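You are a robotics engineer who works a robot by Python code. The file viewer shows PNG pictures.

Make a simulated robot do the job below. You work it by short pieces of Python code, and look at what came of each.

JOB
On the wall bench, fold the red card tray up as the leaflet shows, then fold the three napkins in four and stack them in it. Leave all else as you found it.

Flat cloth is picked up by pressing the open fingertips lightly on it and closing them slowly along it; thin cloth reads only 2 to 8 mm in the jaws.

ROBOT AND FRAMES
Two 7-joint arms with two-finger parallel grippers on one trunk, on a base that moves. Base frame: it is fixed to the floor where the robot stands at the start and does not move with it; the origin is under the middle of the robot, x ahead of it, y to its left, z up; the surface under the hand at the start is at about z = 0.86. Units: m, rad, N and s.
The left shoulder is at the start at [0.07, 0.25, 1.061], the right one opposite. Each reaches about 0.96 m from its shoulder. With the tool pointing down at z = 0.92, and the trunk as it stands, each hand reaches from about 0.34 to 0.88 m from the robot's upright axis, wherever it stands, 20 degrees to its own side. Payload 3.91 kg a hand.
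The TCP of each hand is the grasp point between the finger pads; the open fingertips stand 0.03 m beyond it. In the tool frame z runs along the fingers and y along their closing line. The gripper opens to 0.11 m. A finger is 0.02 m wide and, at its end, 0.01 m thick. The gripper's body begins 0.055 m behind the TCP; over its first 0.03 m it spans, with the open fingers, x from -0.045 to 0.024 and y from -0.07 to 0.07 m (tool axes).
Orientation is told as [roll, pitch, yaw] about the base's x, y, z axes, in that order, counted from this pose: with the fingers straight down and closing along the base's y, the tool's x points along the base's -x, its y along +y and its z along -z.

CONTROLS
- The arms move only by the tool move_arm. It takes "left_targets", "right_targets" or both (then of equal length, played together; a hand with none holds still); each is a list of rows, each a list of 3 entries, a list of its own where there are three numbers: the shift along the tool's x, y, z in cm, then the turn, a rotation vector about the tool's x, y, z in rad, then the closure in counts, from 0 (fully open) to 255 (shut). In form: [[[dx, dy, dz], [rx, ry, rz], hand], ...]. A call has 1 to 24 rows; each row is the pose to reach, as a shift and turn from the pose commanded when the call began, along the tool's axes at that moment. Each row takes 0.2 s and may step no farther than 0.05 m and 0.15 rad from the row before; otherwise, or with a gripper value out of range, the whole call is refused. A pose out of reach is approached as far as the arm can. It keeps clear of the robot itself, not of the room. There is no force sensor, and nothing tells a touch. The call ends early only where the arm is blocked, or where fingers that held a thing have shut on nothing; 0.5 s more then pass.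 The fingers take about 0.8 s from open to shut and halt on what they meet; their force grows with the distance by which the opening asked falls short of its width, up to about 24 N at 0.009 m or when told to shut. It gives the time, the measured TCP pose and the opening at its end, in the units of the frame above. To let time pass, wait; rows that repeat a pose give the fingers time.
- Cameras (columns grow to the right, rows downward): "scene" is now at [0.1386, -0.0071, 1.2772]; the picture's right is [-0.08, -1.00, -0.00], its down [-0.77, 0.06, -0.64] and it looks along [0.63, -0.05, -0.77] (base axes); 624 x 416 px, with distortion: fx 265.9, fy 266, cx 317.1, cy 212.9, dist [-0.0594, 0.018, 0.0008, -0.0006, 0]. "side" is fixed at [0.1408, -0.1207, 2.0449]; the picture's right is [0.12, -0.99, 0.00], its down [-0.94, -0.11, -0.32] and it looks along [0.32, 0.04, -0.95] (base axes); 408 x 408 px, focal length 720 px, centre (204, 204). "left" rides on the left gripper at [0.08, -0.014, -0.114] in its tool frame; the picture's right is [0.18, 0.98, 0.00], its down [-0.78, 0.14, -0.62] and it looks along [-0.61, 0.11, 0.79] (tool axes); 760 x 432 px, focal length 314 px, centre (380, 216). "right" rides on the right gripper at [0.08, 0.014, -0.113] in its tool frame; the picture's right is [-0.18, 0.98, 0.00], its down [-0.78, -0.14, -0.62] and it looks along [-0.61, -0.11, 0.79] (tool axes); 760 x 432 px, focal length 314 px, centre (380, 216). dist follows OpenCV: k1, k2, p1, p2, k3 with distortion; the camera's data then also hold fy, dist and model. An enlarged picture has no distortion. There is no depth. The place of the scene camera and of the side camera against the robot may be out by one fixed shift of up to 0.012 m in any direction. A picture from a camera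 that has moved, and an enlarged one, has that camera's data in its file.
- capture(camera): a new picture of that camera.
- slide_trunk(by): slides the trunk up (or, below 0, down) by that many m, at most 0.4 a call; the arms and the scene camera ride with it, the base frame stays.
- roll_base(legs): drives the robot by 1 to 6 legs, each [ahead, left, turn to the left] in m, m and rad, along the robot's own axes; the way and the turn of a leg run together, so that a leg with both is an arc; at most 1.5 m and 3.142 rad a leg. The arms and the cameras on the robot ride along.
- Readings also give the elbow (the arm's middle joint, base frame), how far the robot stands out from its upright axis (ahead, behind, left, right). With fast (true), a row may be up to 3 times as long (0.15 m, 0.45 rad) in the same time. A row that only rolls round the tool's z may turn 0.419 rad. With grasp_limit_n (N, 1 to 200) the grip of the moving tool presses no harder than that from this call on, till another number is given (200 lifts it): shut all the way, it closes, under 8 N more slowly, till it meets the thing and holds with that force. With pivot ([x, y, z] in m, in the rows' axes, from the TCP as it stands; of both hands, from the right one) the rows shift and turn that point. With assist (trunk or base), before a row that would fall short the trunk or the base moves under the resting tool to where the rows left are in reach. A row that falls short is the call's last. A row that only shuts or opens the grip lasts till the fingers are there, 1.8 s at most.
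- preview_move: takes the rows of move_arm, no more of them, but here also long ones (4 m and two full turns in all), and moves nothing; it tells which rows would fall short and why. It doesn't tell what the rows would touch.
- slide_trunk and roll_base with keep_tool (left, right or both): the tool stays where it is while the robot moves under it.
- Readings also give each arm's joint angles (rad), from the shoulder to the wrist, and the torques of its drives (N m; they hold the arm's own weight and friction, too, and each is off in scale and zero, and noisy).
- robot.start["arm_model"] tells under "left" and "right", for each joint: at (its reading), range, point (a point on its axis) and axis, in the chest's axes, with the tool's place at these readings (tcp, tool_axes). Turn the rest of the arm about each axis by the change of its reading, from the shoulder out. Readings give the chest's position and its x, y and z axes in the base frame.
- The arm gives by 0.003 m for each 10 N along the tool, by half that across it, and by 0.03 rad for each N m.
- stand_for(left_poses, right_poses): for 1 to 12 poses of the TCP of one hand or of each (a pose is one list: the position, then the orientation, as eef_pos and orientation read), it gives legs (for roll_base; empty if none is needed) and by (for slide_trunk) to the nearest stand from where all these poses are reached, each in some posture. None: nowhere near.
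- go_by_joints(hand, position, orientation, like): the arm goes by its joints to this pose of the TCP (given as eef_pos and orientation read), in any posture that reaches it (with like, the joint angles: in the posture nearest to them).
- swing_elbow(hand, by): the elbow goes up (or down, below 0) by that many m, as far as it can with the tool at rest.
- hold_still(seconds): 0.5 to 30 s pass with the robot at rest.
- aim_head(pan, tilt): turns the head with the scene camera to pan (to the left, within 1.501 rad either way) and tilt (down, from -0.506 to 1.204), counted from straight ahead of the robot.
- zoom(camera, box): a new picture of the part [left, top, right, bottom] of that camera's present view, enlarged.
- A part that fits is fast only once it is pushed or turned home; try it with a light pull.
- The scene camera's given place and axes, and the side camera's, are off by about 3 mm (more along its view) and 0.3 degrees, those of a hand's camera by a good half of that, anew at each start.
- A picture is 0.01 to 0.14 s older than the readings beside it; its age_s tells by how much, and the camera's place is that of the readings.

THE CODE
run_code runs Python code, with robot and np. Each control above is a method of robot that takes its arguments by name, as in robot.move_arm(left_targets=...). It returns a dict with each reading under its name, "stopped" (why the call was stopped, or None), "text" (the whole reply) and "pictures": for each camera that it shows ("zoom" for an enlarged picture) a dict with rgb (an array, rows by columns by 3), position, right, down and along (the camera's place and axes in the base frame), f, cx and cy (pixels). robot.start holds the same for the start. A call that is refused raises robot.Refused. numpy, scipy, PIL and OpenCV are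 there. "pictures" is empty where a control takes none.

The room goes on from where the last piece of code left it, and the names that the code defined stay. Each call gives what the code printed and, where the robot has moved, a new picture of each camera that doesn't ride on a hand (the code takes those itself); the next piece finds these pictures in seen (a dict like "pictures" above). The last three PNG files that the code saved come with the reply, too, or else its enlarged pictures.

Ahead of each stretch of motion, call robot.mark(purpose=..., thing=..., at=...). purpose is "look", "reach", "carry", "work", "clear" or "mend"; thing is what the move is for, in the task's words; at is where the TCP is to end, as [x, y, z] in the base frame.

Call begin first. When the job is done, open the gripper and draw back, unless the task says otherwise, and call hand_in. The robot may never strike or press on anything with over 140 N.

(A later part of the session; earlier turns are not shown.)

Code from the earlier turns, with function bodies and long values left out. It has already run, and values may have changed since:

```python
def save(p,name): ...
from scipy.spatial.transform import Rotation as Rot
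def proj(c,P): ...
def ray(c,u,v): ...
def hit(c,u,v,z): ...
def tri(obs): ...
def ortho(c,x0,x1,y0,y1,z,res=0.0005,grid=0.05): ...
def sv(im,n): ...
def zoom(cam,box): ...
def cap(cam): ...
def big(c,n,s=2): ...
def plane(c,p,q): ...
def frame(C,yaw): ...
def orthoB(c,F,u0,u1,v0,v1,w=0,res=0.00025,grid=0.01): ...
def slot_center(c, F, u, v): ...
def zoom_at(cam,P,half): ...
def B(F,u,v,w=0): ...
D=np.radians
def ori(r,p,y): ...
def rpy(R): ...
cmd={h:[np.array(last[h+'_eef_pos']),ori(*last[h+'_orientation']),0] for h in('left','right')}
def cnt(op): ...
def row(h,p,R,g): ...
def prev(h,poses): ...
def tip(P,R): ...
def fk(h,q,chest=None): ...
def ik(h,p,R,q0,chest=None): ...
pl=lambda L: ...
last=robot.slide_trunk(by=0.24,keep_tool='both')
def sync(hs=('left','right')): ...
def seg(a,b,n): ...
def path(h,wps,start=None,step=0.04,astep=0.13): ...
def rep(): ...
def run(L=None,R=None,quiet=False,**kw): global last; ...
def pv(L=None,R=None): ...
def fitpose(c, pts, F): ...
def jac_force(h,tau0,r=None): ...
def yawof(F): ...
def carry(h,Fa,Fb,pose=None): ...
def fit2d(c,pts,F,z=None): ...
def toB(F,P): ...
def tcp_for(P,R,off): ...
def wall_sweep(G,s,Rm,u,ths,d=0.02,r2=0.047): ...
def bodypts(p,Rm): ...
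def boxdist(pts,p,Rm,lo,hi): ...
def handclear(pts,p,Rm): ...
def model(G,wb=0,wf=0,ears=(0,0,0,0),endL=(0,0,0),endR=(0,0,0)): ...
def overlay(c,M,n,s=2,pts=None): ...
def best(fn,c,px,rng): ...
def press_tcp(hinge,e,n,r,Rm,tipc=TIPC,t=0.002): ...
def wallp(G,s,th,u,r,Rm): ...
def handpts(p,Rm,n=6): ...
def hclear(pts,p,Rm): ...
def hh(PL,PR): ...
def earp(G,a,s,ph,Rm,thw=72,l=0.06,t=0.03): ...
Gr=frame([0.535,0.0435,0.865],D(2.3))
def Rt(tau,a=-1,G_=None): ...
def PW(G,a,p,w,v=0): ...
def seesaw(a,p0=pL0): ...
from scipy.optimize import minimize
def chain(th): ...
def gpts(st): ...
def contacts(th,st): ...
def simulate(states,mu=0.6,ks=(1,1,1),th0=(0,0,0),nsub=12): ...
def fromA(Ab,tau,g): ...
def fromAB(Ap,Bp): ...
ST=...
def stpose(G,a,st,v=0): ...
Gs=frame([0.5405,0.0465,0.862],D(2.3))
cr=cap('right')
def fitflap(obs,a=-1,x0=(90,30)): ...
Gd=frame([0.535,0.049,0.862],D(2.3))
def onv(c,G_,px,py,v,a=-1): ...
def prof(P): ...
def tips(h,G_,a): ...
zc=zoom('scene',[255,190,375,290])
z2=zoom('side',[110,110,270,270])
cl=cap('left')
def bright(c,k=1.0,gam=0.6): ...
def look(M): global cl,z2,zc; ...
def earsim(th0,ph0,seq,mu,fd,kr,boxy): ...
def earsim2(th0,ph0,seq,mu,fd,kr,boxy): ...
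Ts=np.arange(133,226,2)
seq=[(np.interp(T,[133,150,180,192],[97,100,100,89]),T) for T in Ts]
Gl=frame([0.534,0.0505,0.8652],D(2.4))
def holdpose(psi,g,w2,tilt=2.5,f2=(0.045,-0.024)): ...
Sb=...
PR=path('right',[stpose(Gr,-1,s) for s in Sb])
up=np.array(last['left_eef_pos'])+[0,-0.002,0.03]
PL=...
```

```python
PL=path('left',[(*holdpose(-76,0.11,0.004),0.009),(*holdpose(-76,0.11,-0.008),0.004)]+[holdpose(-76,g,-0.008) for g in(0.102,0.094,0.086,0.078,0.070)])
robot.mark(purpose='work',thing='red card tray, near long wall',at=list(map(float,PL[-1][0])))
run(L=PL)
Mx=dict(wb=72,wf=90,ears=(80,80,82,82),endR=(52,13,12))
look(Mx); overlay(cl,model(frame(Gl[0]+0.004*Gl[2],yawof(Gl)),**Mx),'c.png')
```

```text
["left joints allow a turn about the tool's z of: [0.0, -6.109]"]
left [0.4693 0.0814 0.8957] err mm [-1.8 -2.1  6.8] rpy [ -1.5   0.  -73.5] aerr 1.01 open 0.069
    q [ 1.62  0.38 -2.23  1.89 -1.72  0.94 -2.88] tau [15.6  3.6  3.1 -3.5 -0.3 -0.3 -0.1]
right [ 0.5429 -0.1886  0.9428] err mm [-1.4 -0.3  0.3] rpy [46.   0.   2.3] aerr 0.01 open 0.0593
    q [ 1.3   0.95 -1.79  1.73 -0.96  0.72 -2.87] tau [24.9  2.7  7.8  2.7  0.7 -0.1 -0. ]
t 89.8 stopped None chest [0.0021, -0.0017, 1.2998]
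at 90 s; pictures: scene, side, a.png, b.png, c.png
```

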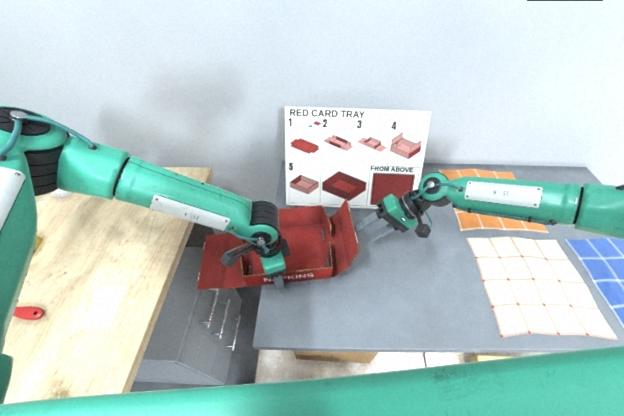

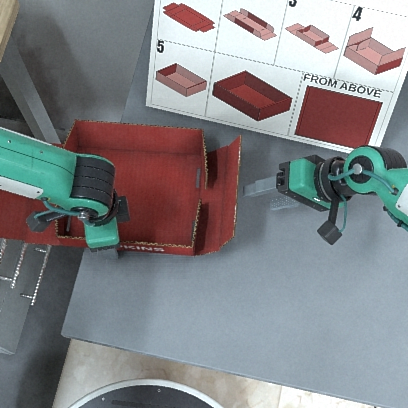

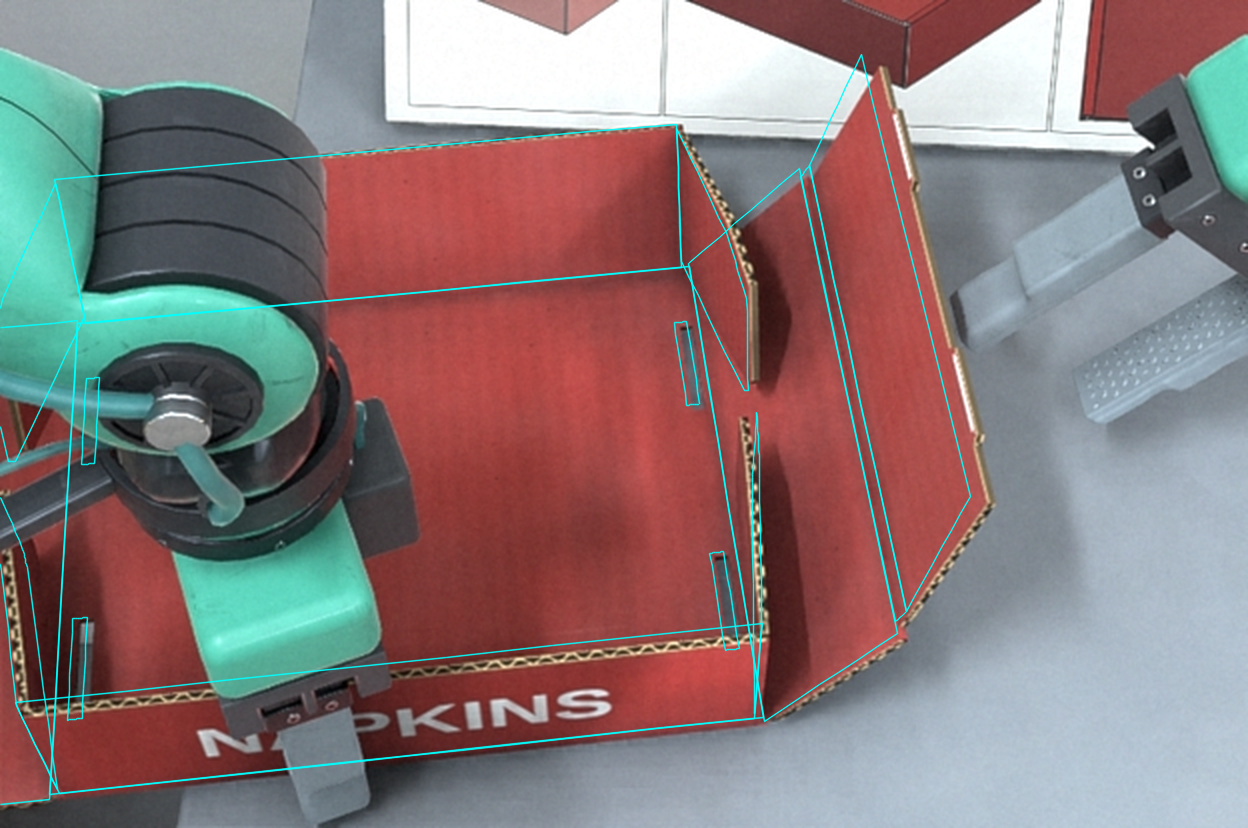

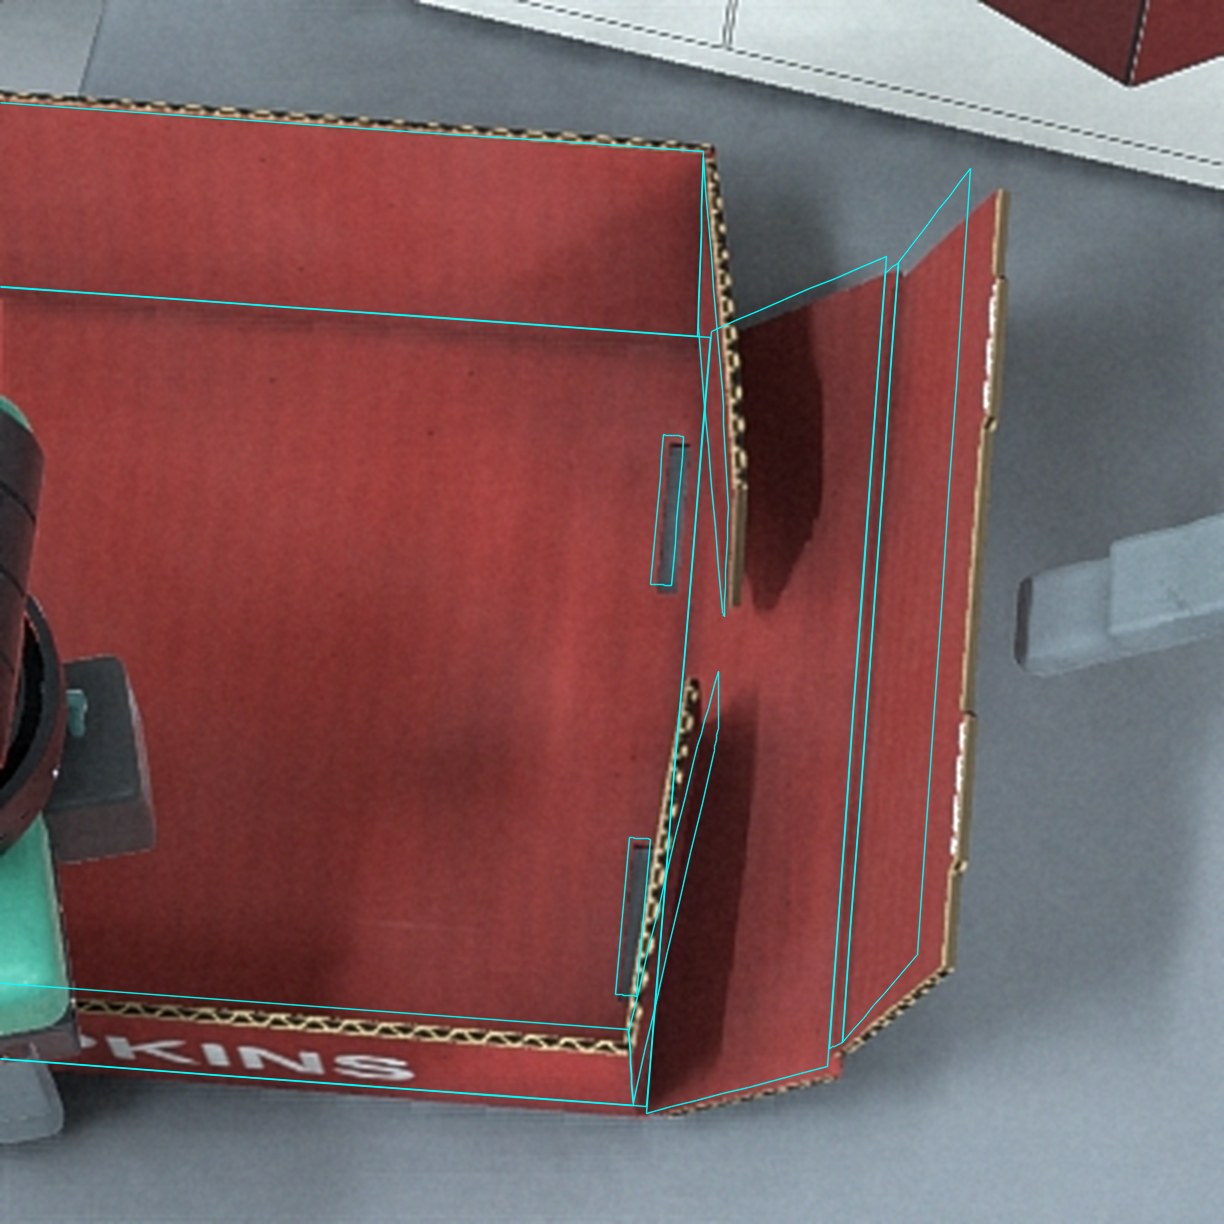

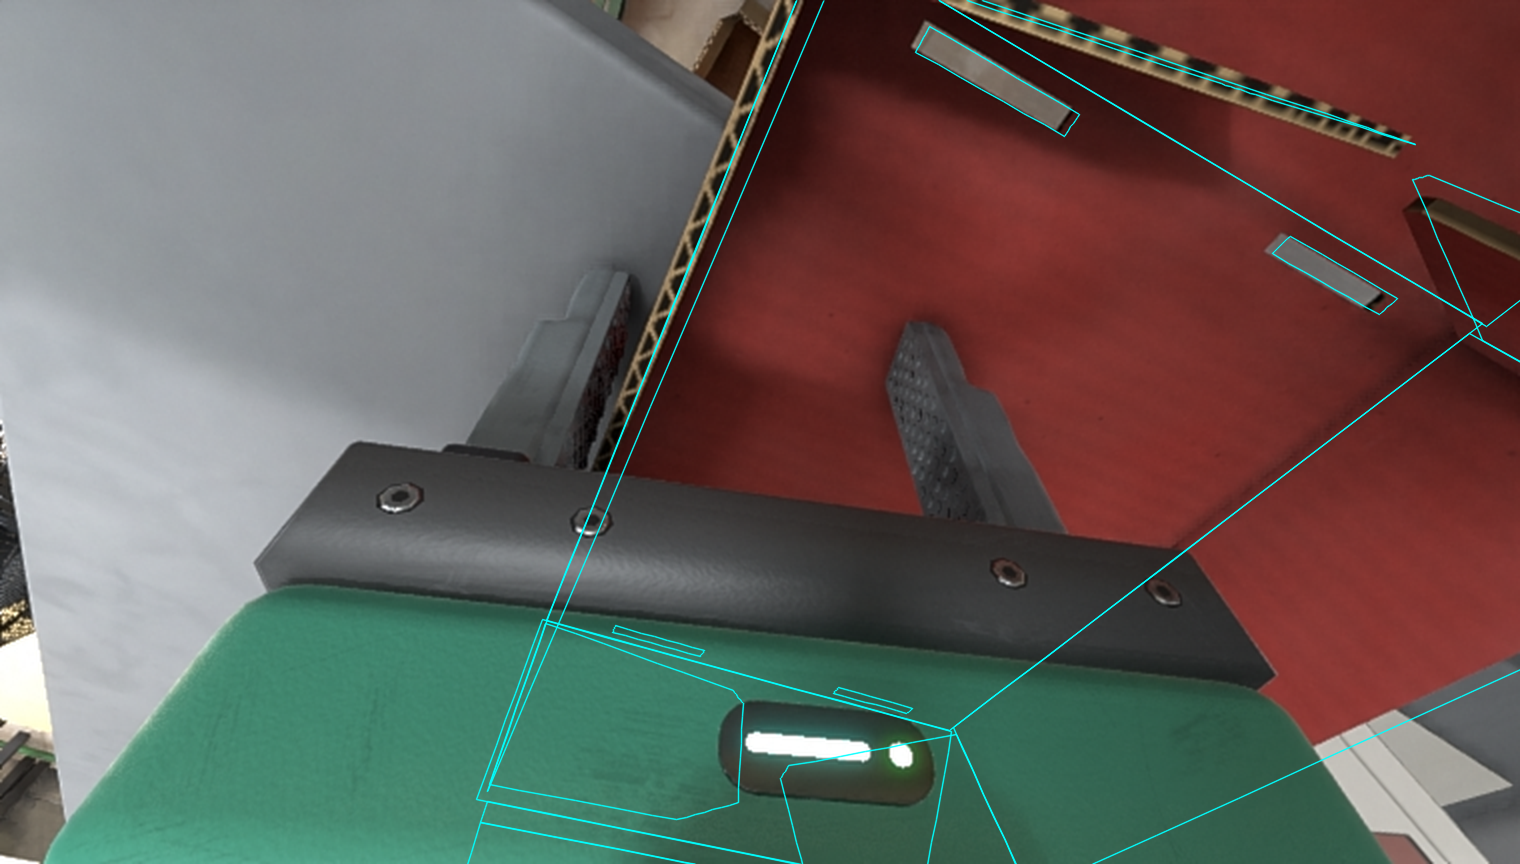

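```python
for Fm in (Gr,Gs,Gd,Gl): Fm[0][:]+=-0.0012*Fm[1]-0.0014*Fm[2]
PL=path('left',[(cmd['left'][0]+0.0008*Gl[2],None,cnt(0.0665))])
S5=[fromA((0.052,0.095),46,0.06),fromA((0.030,0.104),47,0.061),fromA((0.006,0.110),47,0.062),fromA((-0.016,0.113),48,0.063),fromA((-0.029,0.110),48,0.063),
    fromAB((-0.034,0.098),(0.007,0.05)),fromAB((-0.041,0.088),(0.005,0.046)),fromAB((-0.045,0.078),(0.004,0.043))]
PR=path('right',[stpose(Gr,-1,s) for s in S5])
robot.mark(purpose='work',thing='red card tray, right inner wall',at=list(map(float,PR[-1][0])))
run(L=PL,R=PR); print(tips('right',Gr,-1))
Mx=dict(wb=74,wf=91,ears=(80,80,108,90),endR=(91,37,33))
def look(M):
    global zc,z2,cl,cr
    zc=zoom('scene',[255,190,375,290]); z2=zoom('side',[110,110,270,270])
    overlay(zc,model(Gs,**M),'a.png'); overlay(z2,model(Gd,**M),'b.png',3)
look(Mx)
```

```text
["left joints allow a turn about the tool's z of: [0.0, -6.109]", "right joints allow a turn about the tool's z of: [6.109, -0.698]"]
left [0.4718 0.0822 0.8957] err mm [-0.1 -1.4  6.8] rpy [ -1.5  -0.2 -73.5] aerr 1.03 open 0.0653
    q [ 1.62  0.38 -2.23  1.88 -1.72  0.94 -2.89] tau [16.   2.5  3.4 -1.6  0.  -0.4 -0.2]
right [ 0.5374 -0.0686  0.9521] err mm [-0.7  0.   2.2] rpy [35.9  0.   2.4] aerr 0.35 open 0.0596
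    q [ 1.52  0.65 -2.03  1.79 -1.27  0.57 -2.31] tau [26.8 -0.5  6.5  2.1  0.3 -0.  -0. ]
t 92.0 stopped None chest [0.003, -0.001, 1.3005]
{'Ab': [-0.0513, 0.0849], 'Ap': [-0.0448, 0.0802], 'Bp': [0.0035, 0.0453]}
at 92 s; pictures: scene, side, a.png, b.png
```

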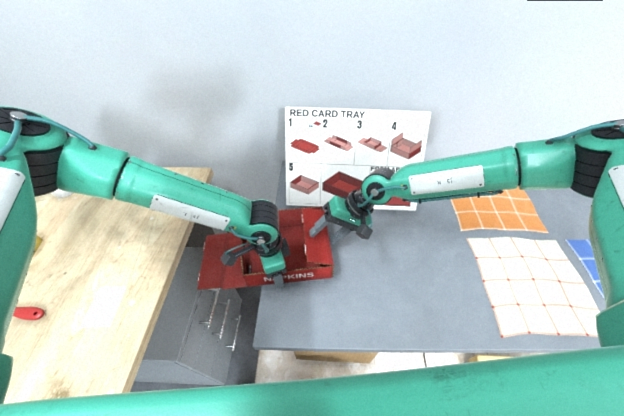

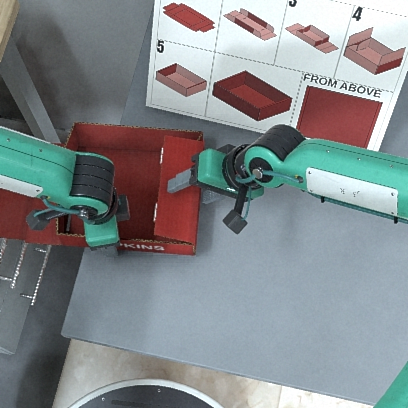

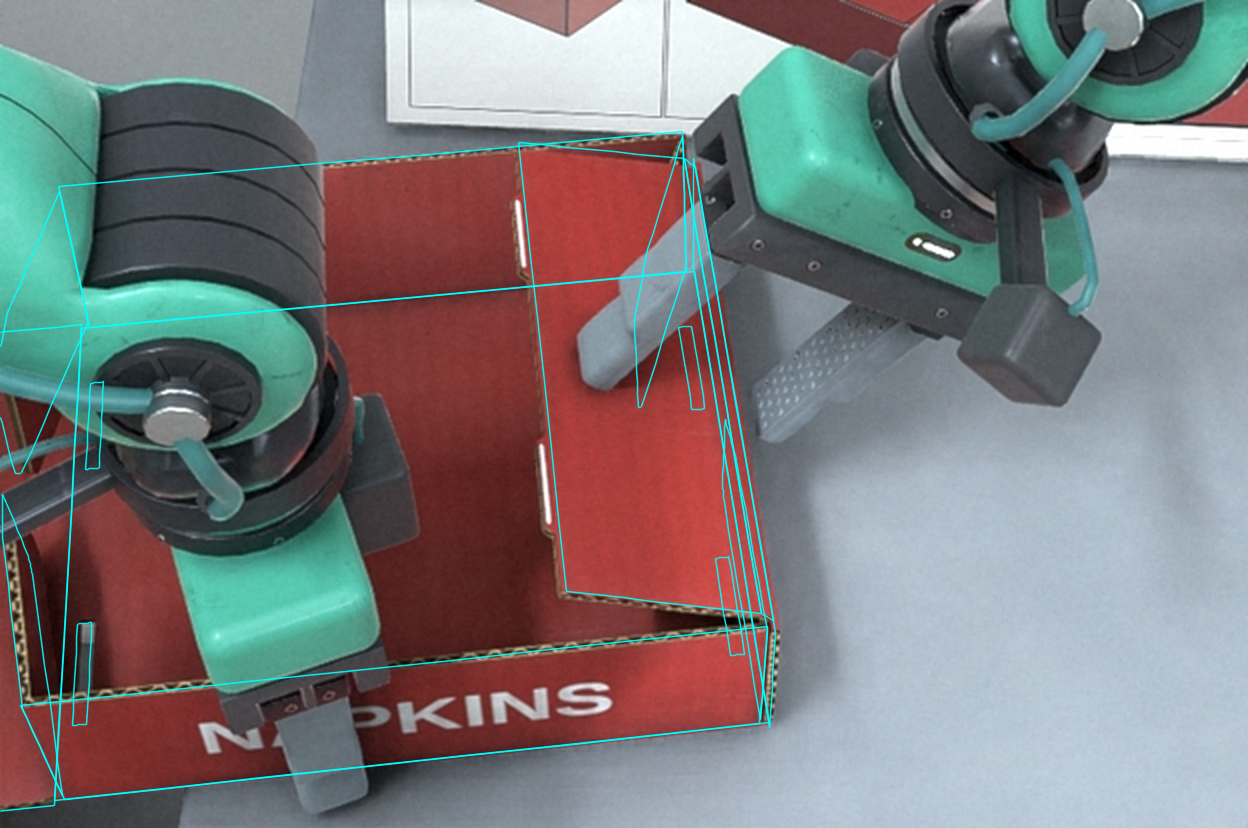

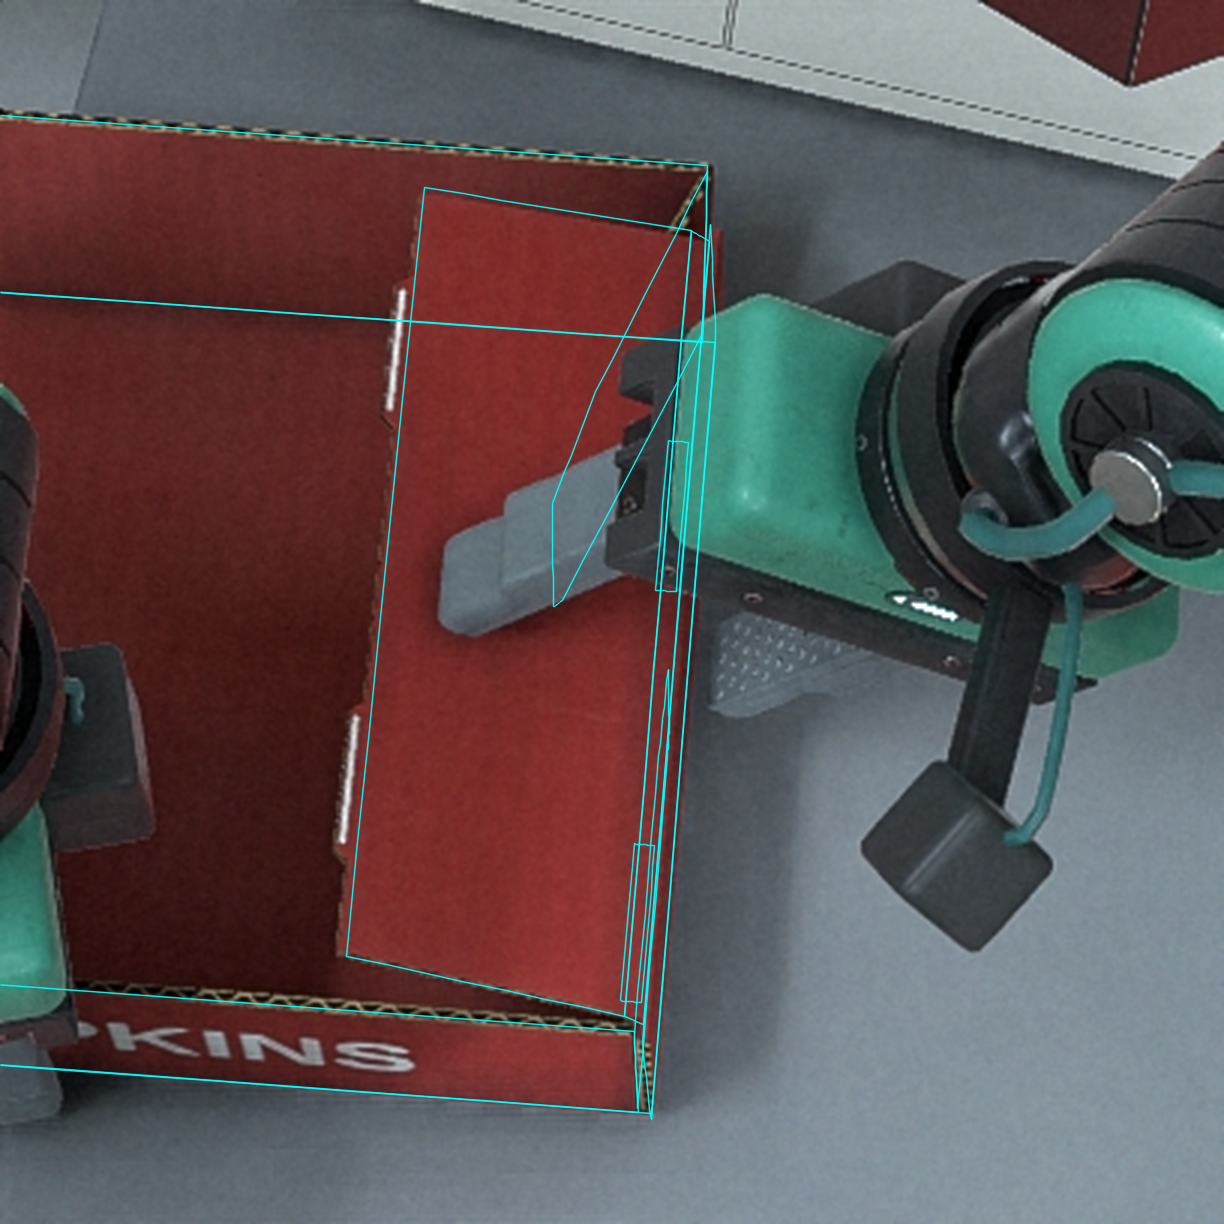

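```python
robot.mark(purpose='work',thing='red card tray, right inner wall',at=list(map(float,stpose(Gr,-1,ST[-1])[0])))
for S6 in ([fromAB((-0.047,0.070),(0.0035,0.041)),fromAB((-0.048,0.062),(0.003,0.038))],[fromAB((-0.048,0.054),(0.003,0.035)),fromAB((-0.046,0.046),(0.003,0.031))]):
    run(R=path('right',[stpose(Gr,-1,s) for s in S6])); print(tips('right',Gr,-1))
    e=np.linalg.norm(np.array(last['right_eef_pos'])-cmd['right'][0])
    if e>0.007: break
look(dict(wb=84,wf=91,ears=(80,80,92,90),endR=(91,58,53)))
```

```text
["right joints allow a turn about the tool's z of: [5.411, -0.873]"]
left [0.4719 0.0823 0.8958] err mm [ 0.  -1.3  6.9] rpy [ -1.5  -0.2 -73.5] aerr 1.03 open 0.0655
    q [ 1.62  0.38 -2.23  1.88 -1.72  0.94 -2.89] tau [13.9  2.7  2.6 -2.1  0.1 -0.3 -0.1]
right [ 0.5374 -0.0618  0.9444] err mm [-0.4  0.1  2.3] rpy [25.4 -0.3  2.3] aerr 0.34 open 0.0566
    q [ 1.62  0.54 -2.14  1.79 -1.41  0.63 -2.08] tau [28.1 -1.   6.1  1.6  0.  -0.1  0. ]
t 93.1 stopped None chest [0.0031, -0.0007, 1.3005]
{'Ab': [-0.0555, 0.0679], 'Ap': [-0.0483, 0.0644], 'Bp': [0.0028, 0.0402]}
["right joints allow a turn about the tool's z of: [5.236, -1.047]"]
left [0.472  0.0824 0.8958] err mm [ 0.1 -1.2  6.9] rpy [ -1.5  -0.3 -73.6] aerr 1.05 open 0.0655
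    q [ 1.62  0.38 -2.23  1.88 -1.72  0.94 -2.89] tau [15.3  2.6  2.8 -2.4  0.2  0.  -0.1]
right [ 0.5369 -0.0578  0.9339] err mm [-0.8  1.2  1.7] rpy [17.3 -0.3  2.3] aerr 0.4 open 0.0515
    q [ 1.66  0.44 -2.19  1.77 -1.48  0.7  -1.96] tau [28.6  0.4  4.9  1.2  0.   0.2 -0. ]
t 94.1 stopped None chest [0.0034, -0.0006, 1.3005]
{'Ab': [-0.0551, 0.0503], 'Ap': [-0.0474, 0.0479], 'Bp': [0.0018, 0.0326]}
at 94 s; pictures: scene, side, a.png, b.png
```

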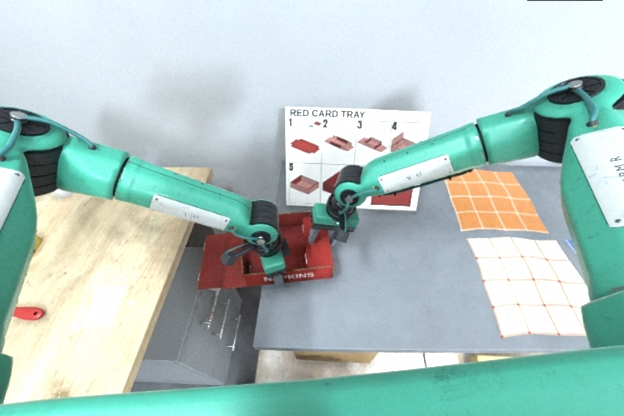

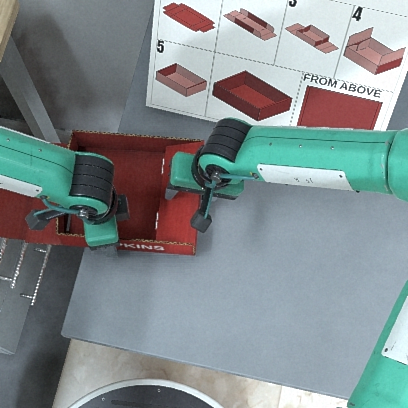

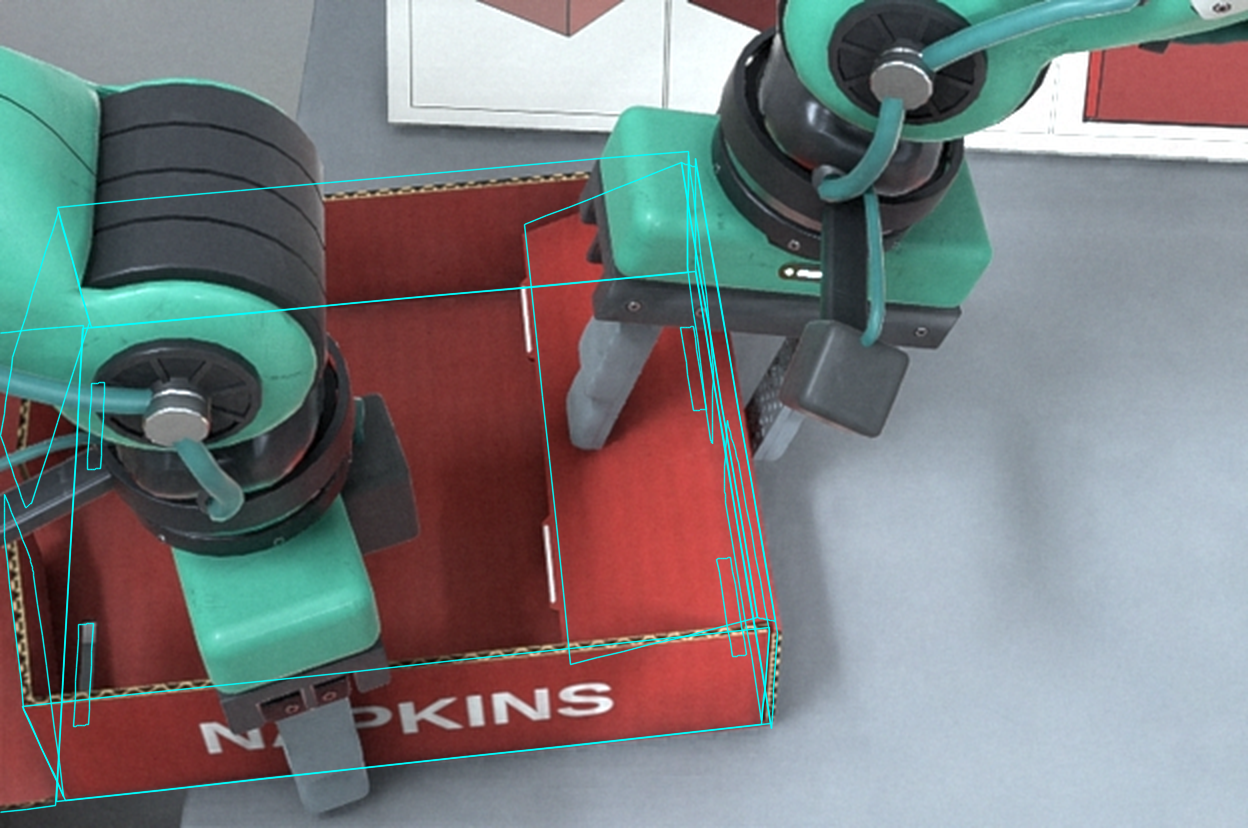

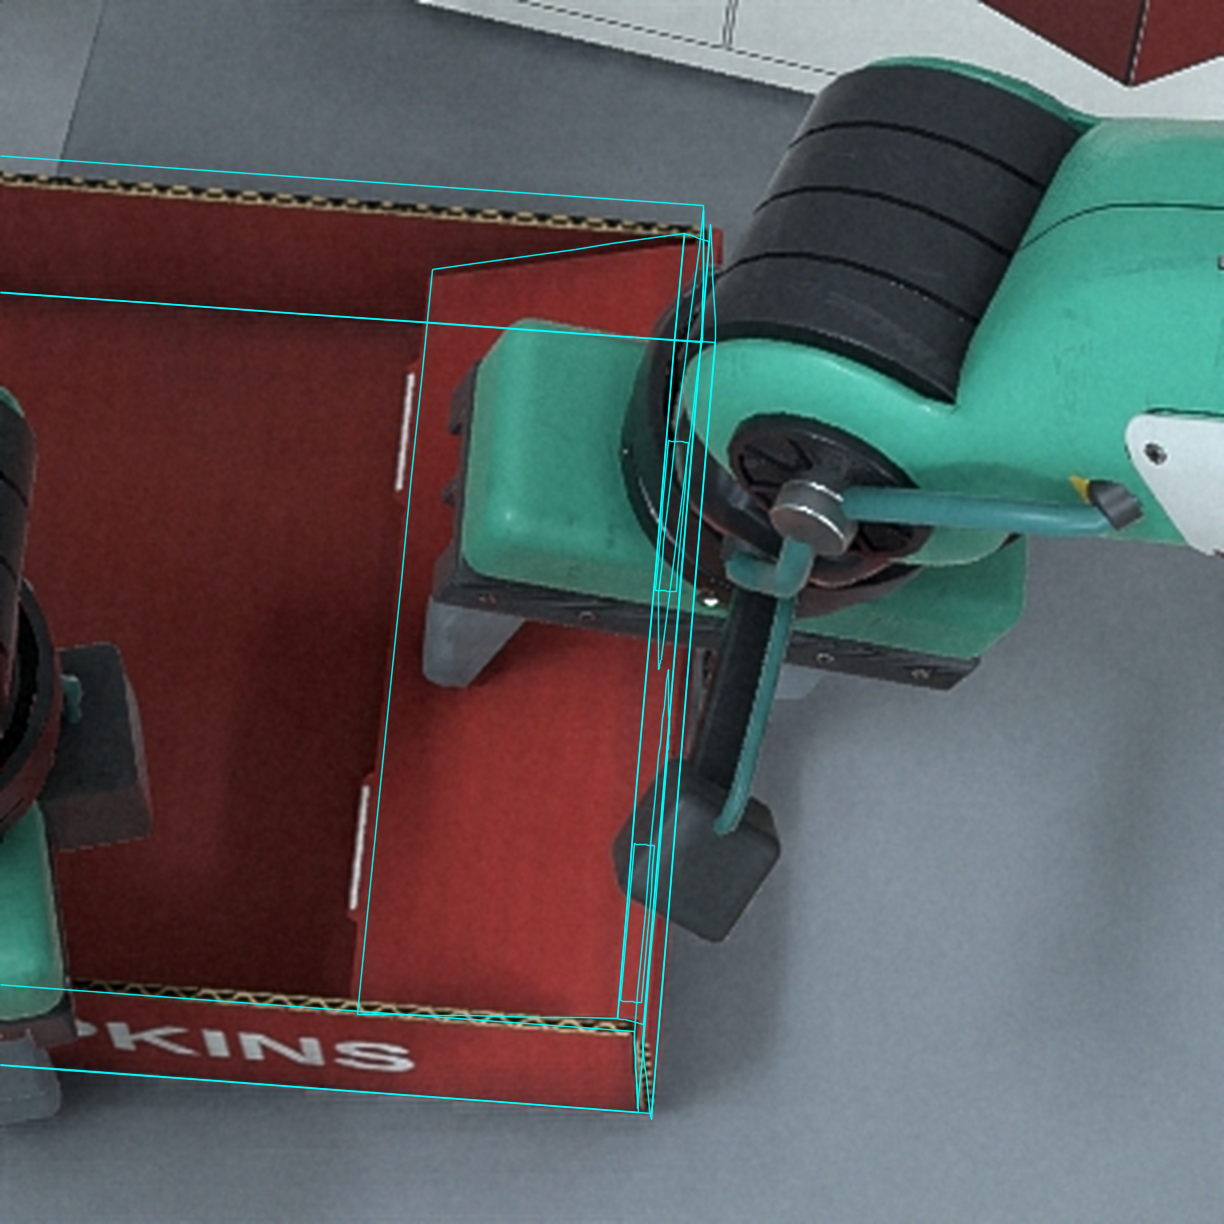

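```python
for S6 in ([fromAB((-0.042,0.038),(0.0028,0.027)),fromAB((-0.036,0.030),(0.0025,0.023))],[fromAB((-0.029,0.024),(0.0022,0.020)),fromAB((-0.021,0.020),(0.002,0.018))]):
    run(R=path('right',[stpose(Gr,-1,s) for s in S6])); print(tips('right',Gr,-1))
    e=np.linalg.norm(np.array(last['right_eef_pos'])-cmd['right'][0])
    if e>0.006 or last['right_opening']-S6[-1][3]>0.004: break
look(dict(wb=89,wf=91,ears=(80,80,90,90),endR=(91,83,78)))
cr=cap('right'); big(bright(cr),'c.png')
```

```text
["right joints allow a turn about the tool's z of: [5.061, -1.047]"]
left [0.472  0.0825 0.8958] err mm [ 0.1 -1.1  6.9] rpy [ -1.5  -0.3 -73.6] aerr 1.05 open 0.0655
    q [ 1.62  0.38 -2.23  1.89 -1.72  0.94 -2.89] tau [15.   2.9  2.  -0.6  0.1 -0.2 -0.2]
right [ 0.5368 -0.0585  0.923 ] err mm [-1.   1.8  2. ] rpy [10.7 -0.2  2.2] aerr 0.41 open 0.04
    q [ 1.68  0.38 -2.21  1.75 -1.52  0.78 -1.88] tau [29.1  0.2  5.7 -0.  -0.2  0.2  0.1]
t 94.9 stopped None chest [0.0034, -0.0003, 1.2955]
{'Ab': [-0.0463, 0.0337], 'Ap': [-0.0384, 0.0322], 'Bp': [0.0009, 0.0248]}
["right joints allow a turn about the tool's z of: [4.887, -1.047]"]
left [0.4721 0.0827 0.8958] err mm [ 0.2 -0.9  6.9] rpy [ -1.5  -0.4 -73.6] aerr 1.09 open 0.0655
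    q [ 1.62  0.38 -2.23  1.89 -1.72  0.94 -2.9 ] tau [15.5  3.3  1.8 -1.7  0.3  0.1 -0.2]
right [ 0.5375 -0.062   0.9179] err mm [-0.4  2.8  4. ] rpy [ 5.1 -0.3  2.4] aerr 0.33 open 0.0246
    q [ 1.67  0.34 -2.22  1.73 -1.55  0.87 -1.84] tau [26.5  1.2  3.4 -0.9 -0.2  0.4  0. ]
t 95.7 stopped None chest [0.0029, -0.0001, 1.2977]
{'Ab': [-0.0326, 0.0248], 'Ap': [-0.0246, 0.0241], 'Bp': [-0.0001, 0.0219]}
at 96 s; pictures: scene, side, a.png, b.png, c.png
```

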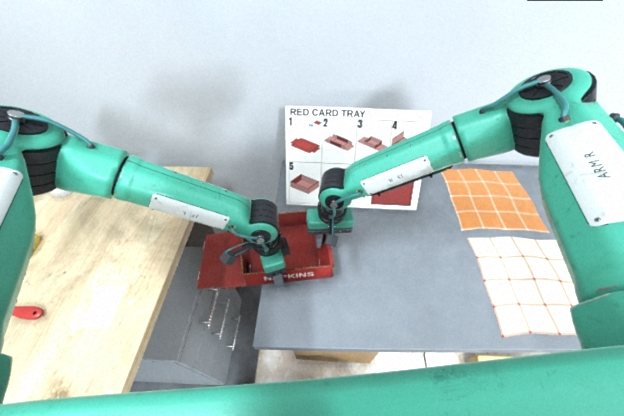

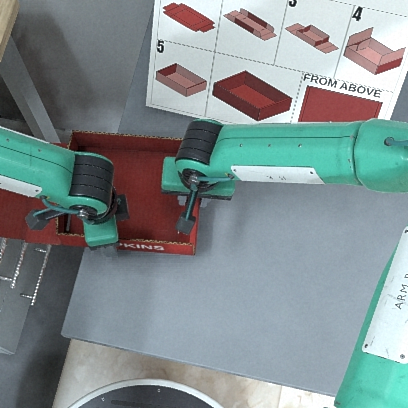

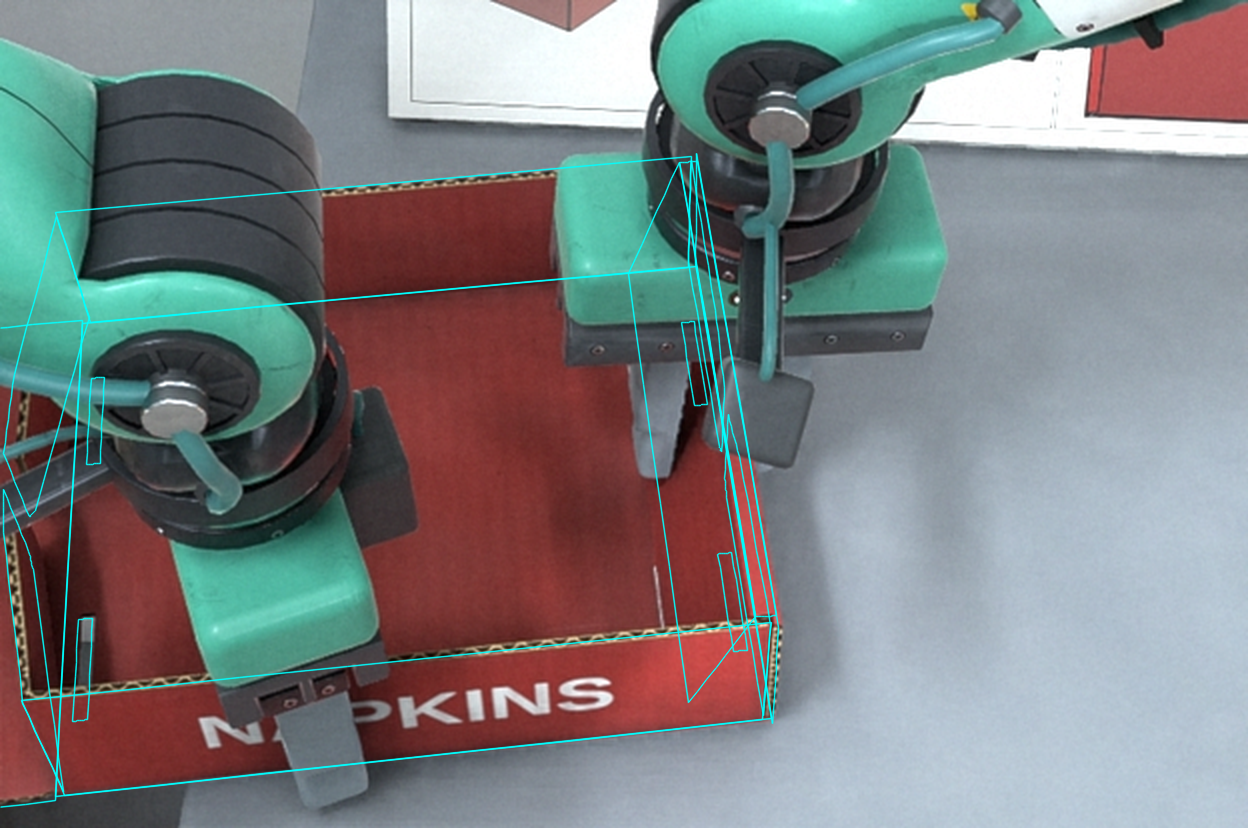

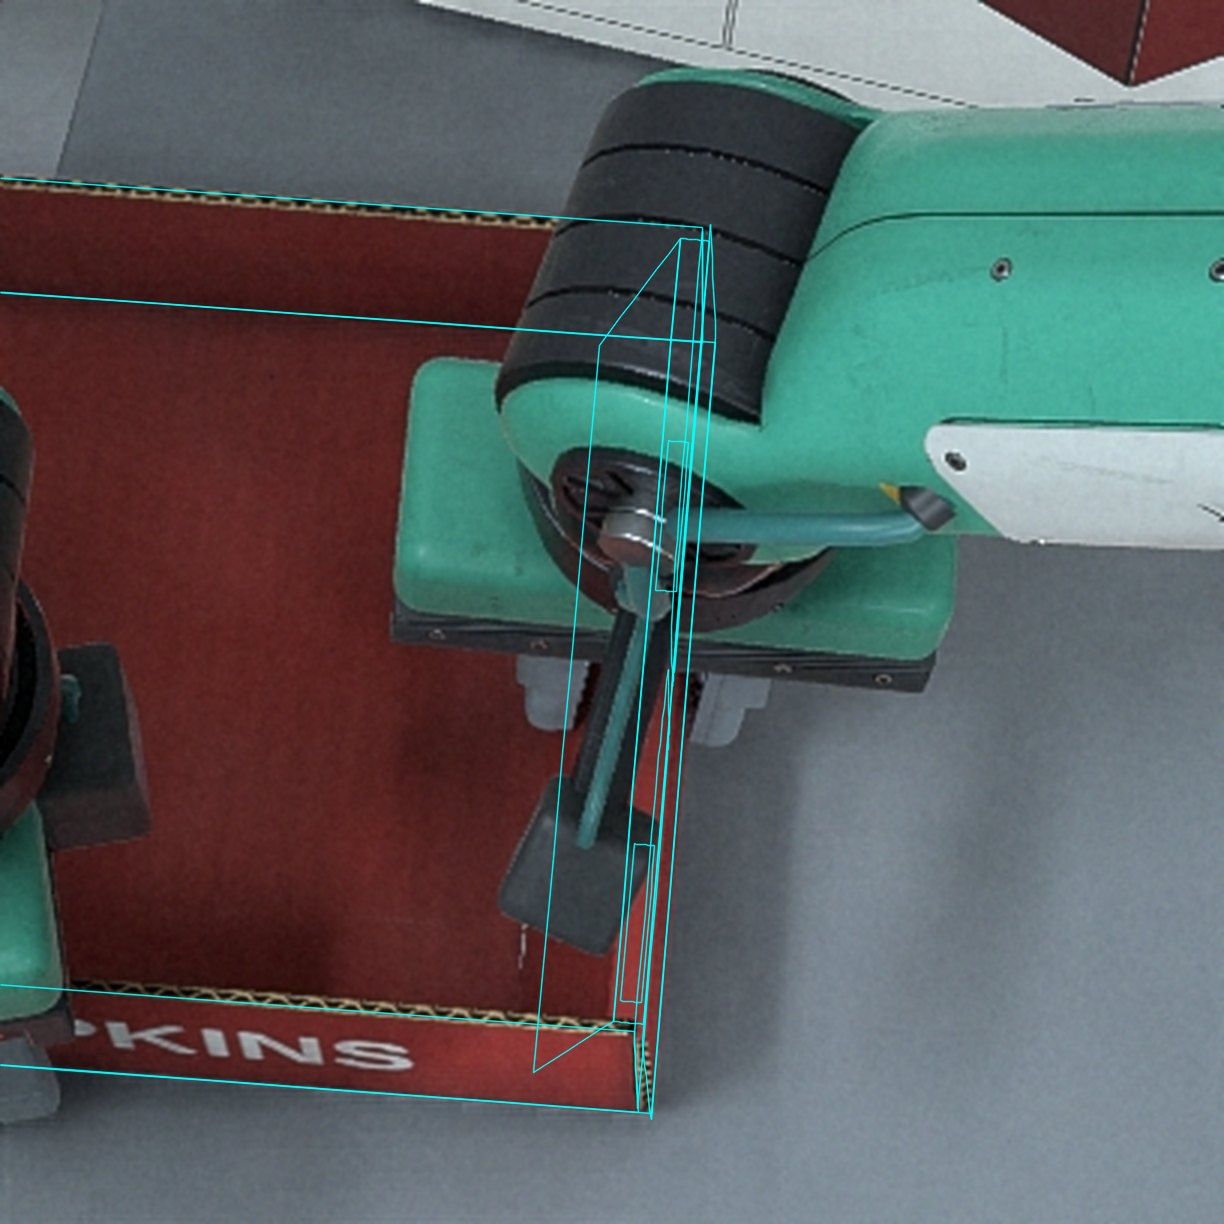

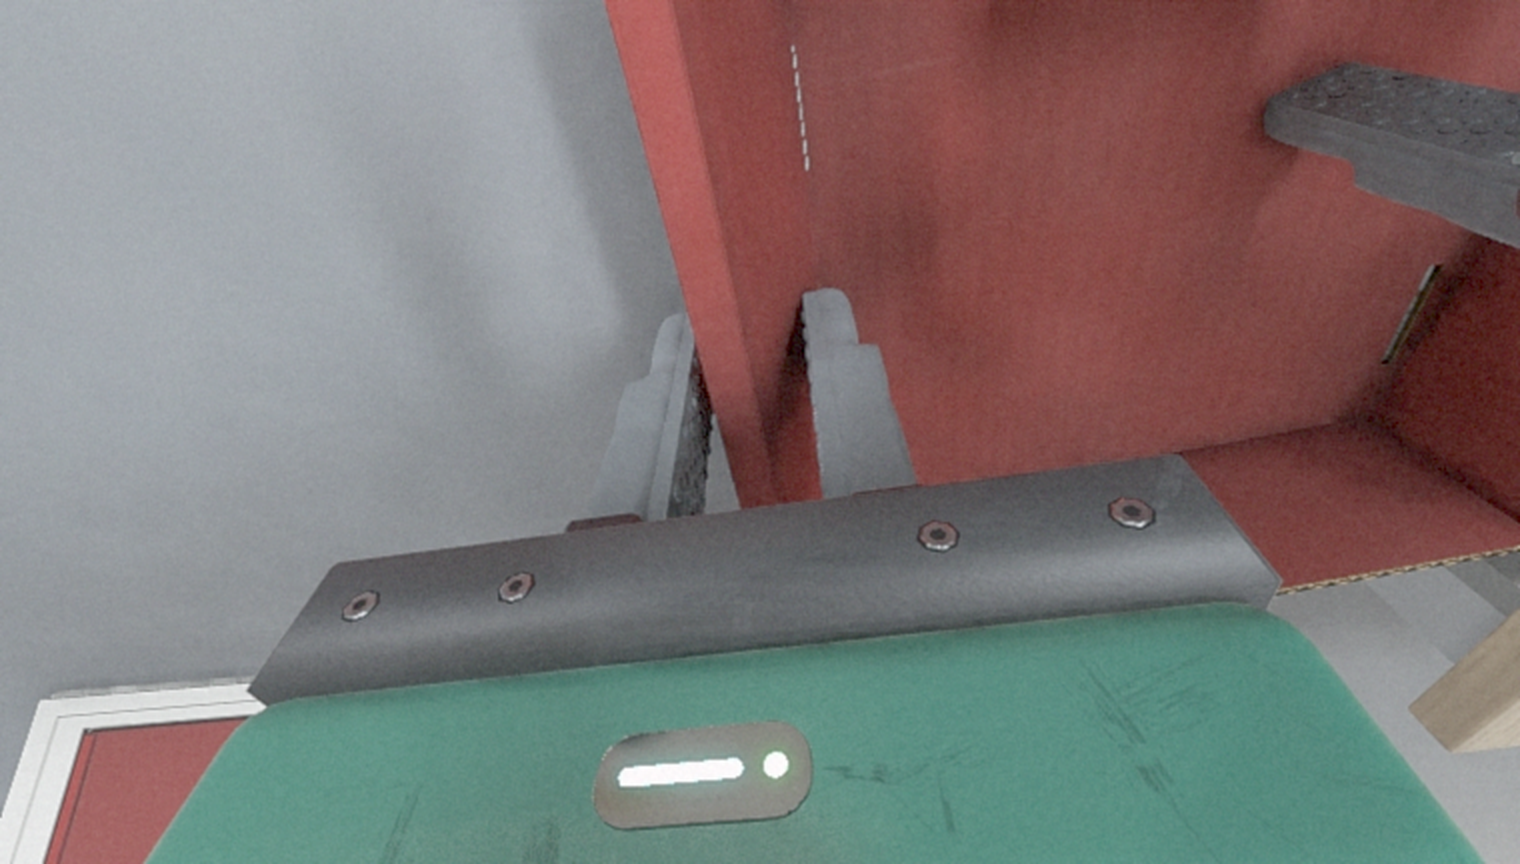

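```python
import inspect
cr=cap('right'); cl=cap('left')
big(cr,'a.png',2); big(cl,'b.png',2)
zc=zoom('scene',[225,170,405,300]); sv(zc['rgb'],'c.png')
print(tips('right',Gr,-1))
```

```text
{'Ab': [-0.0326, 0.0248], 'Ap': [-0.0246, 0.0241], 'Bp': [-0.0001, 0.0219]}
at 96 s; pictures: a.png, b.png, c.png
```

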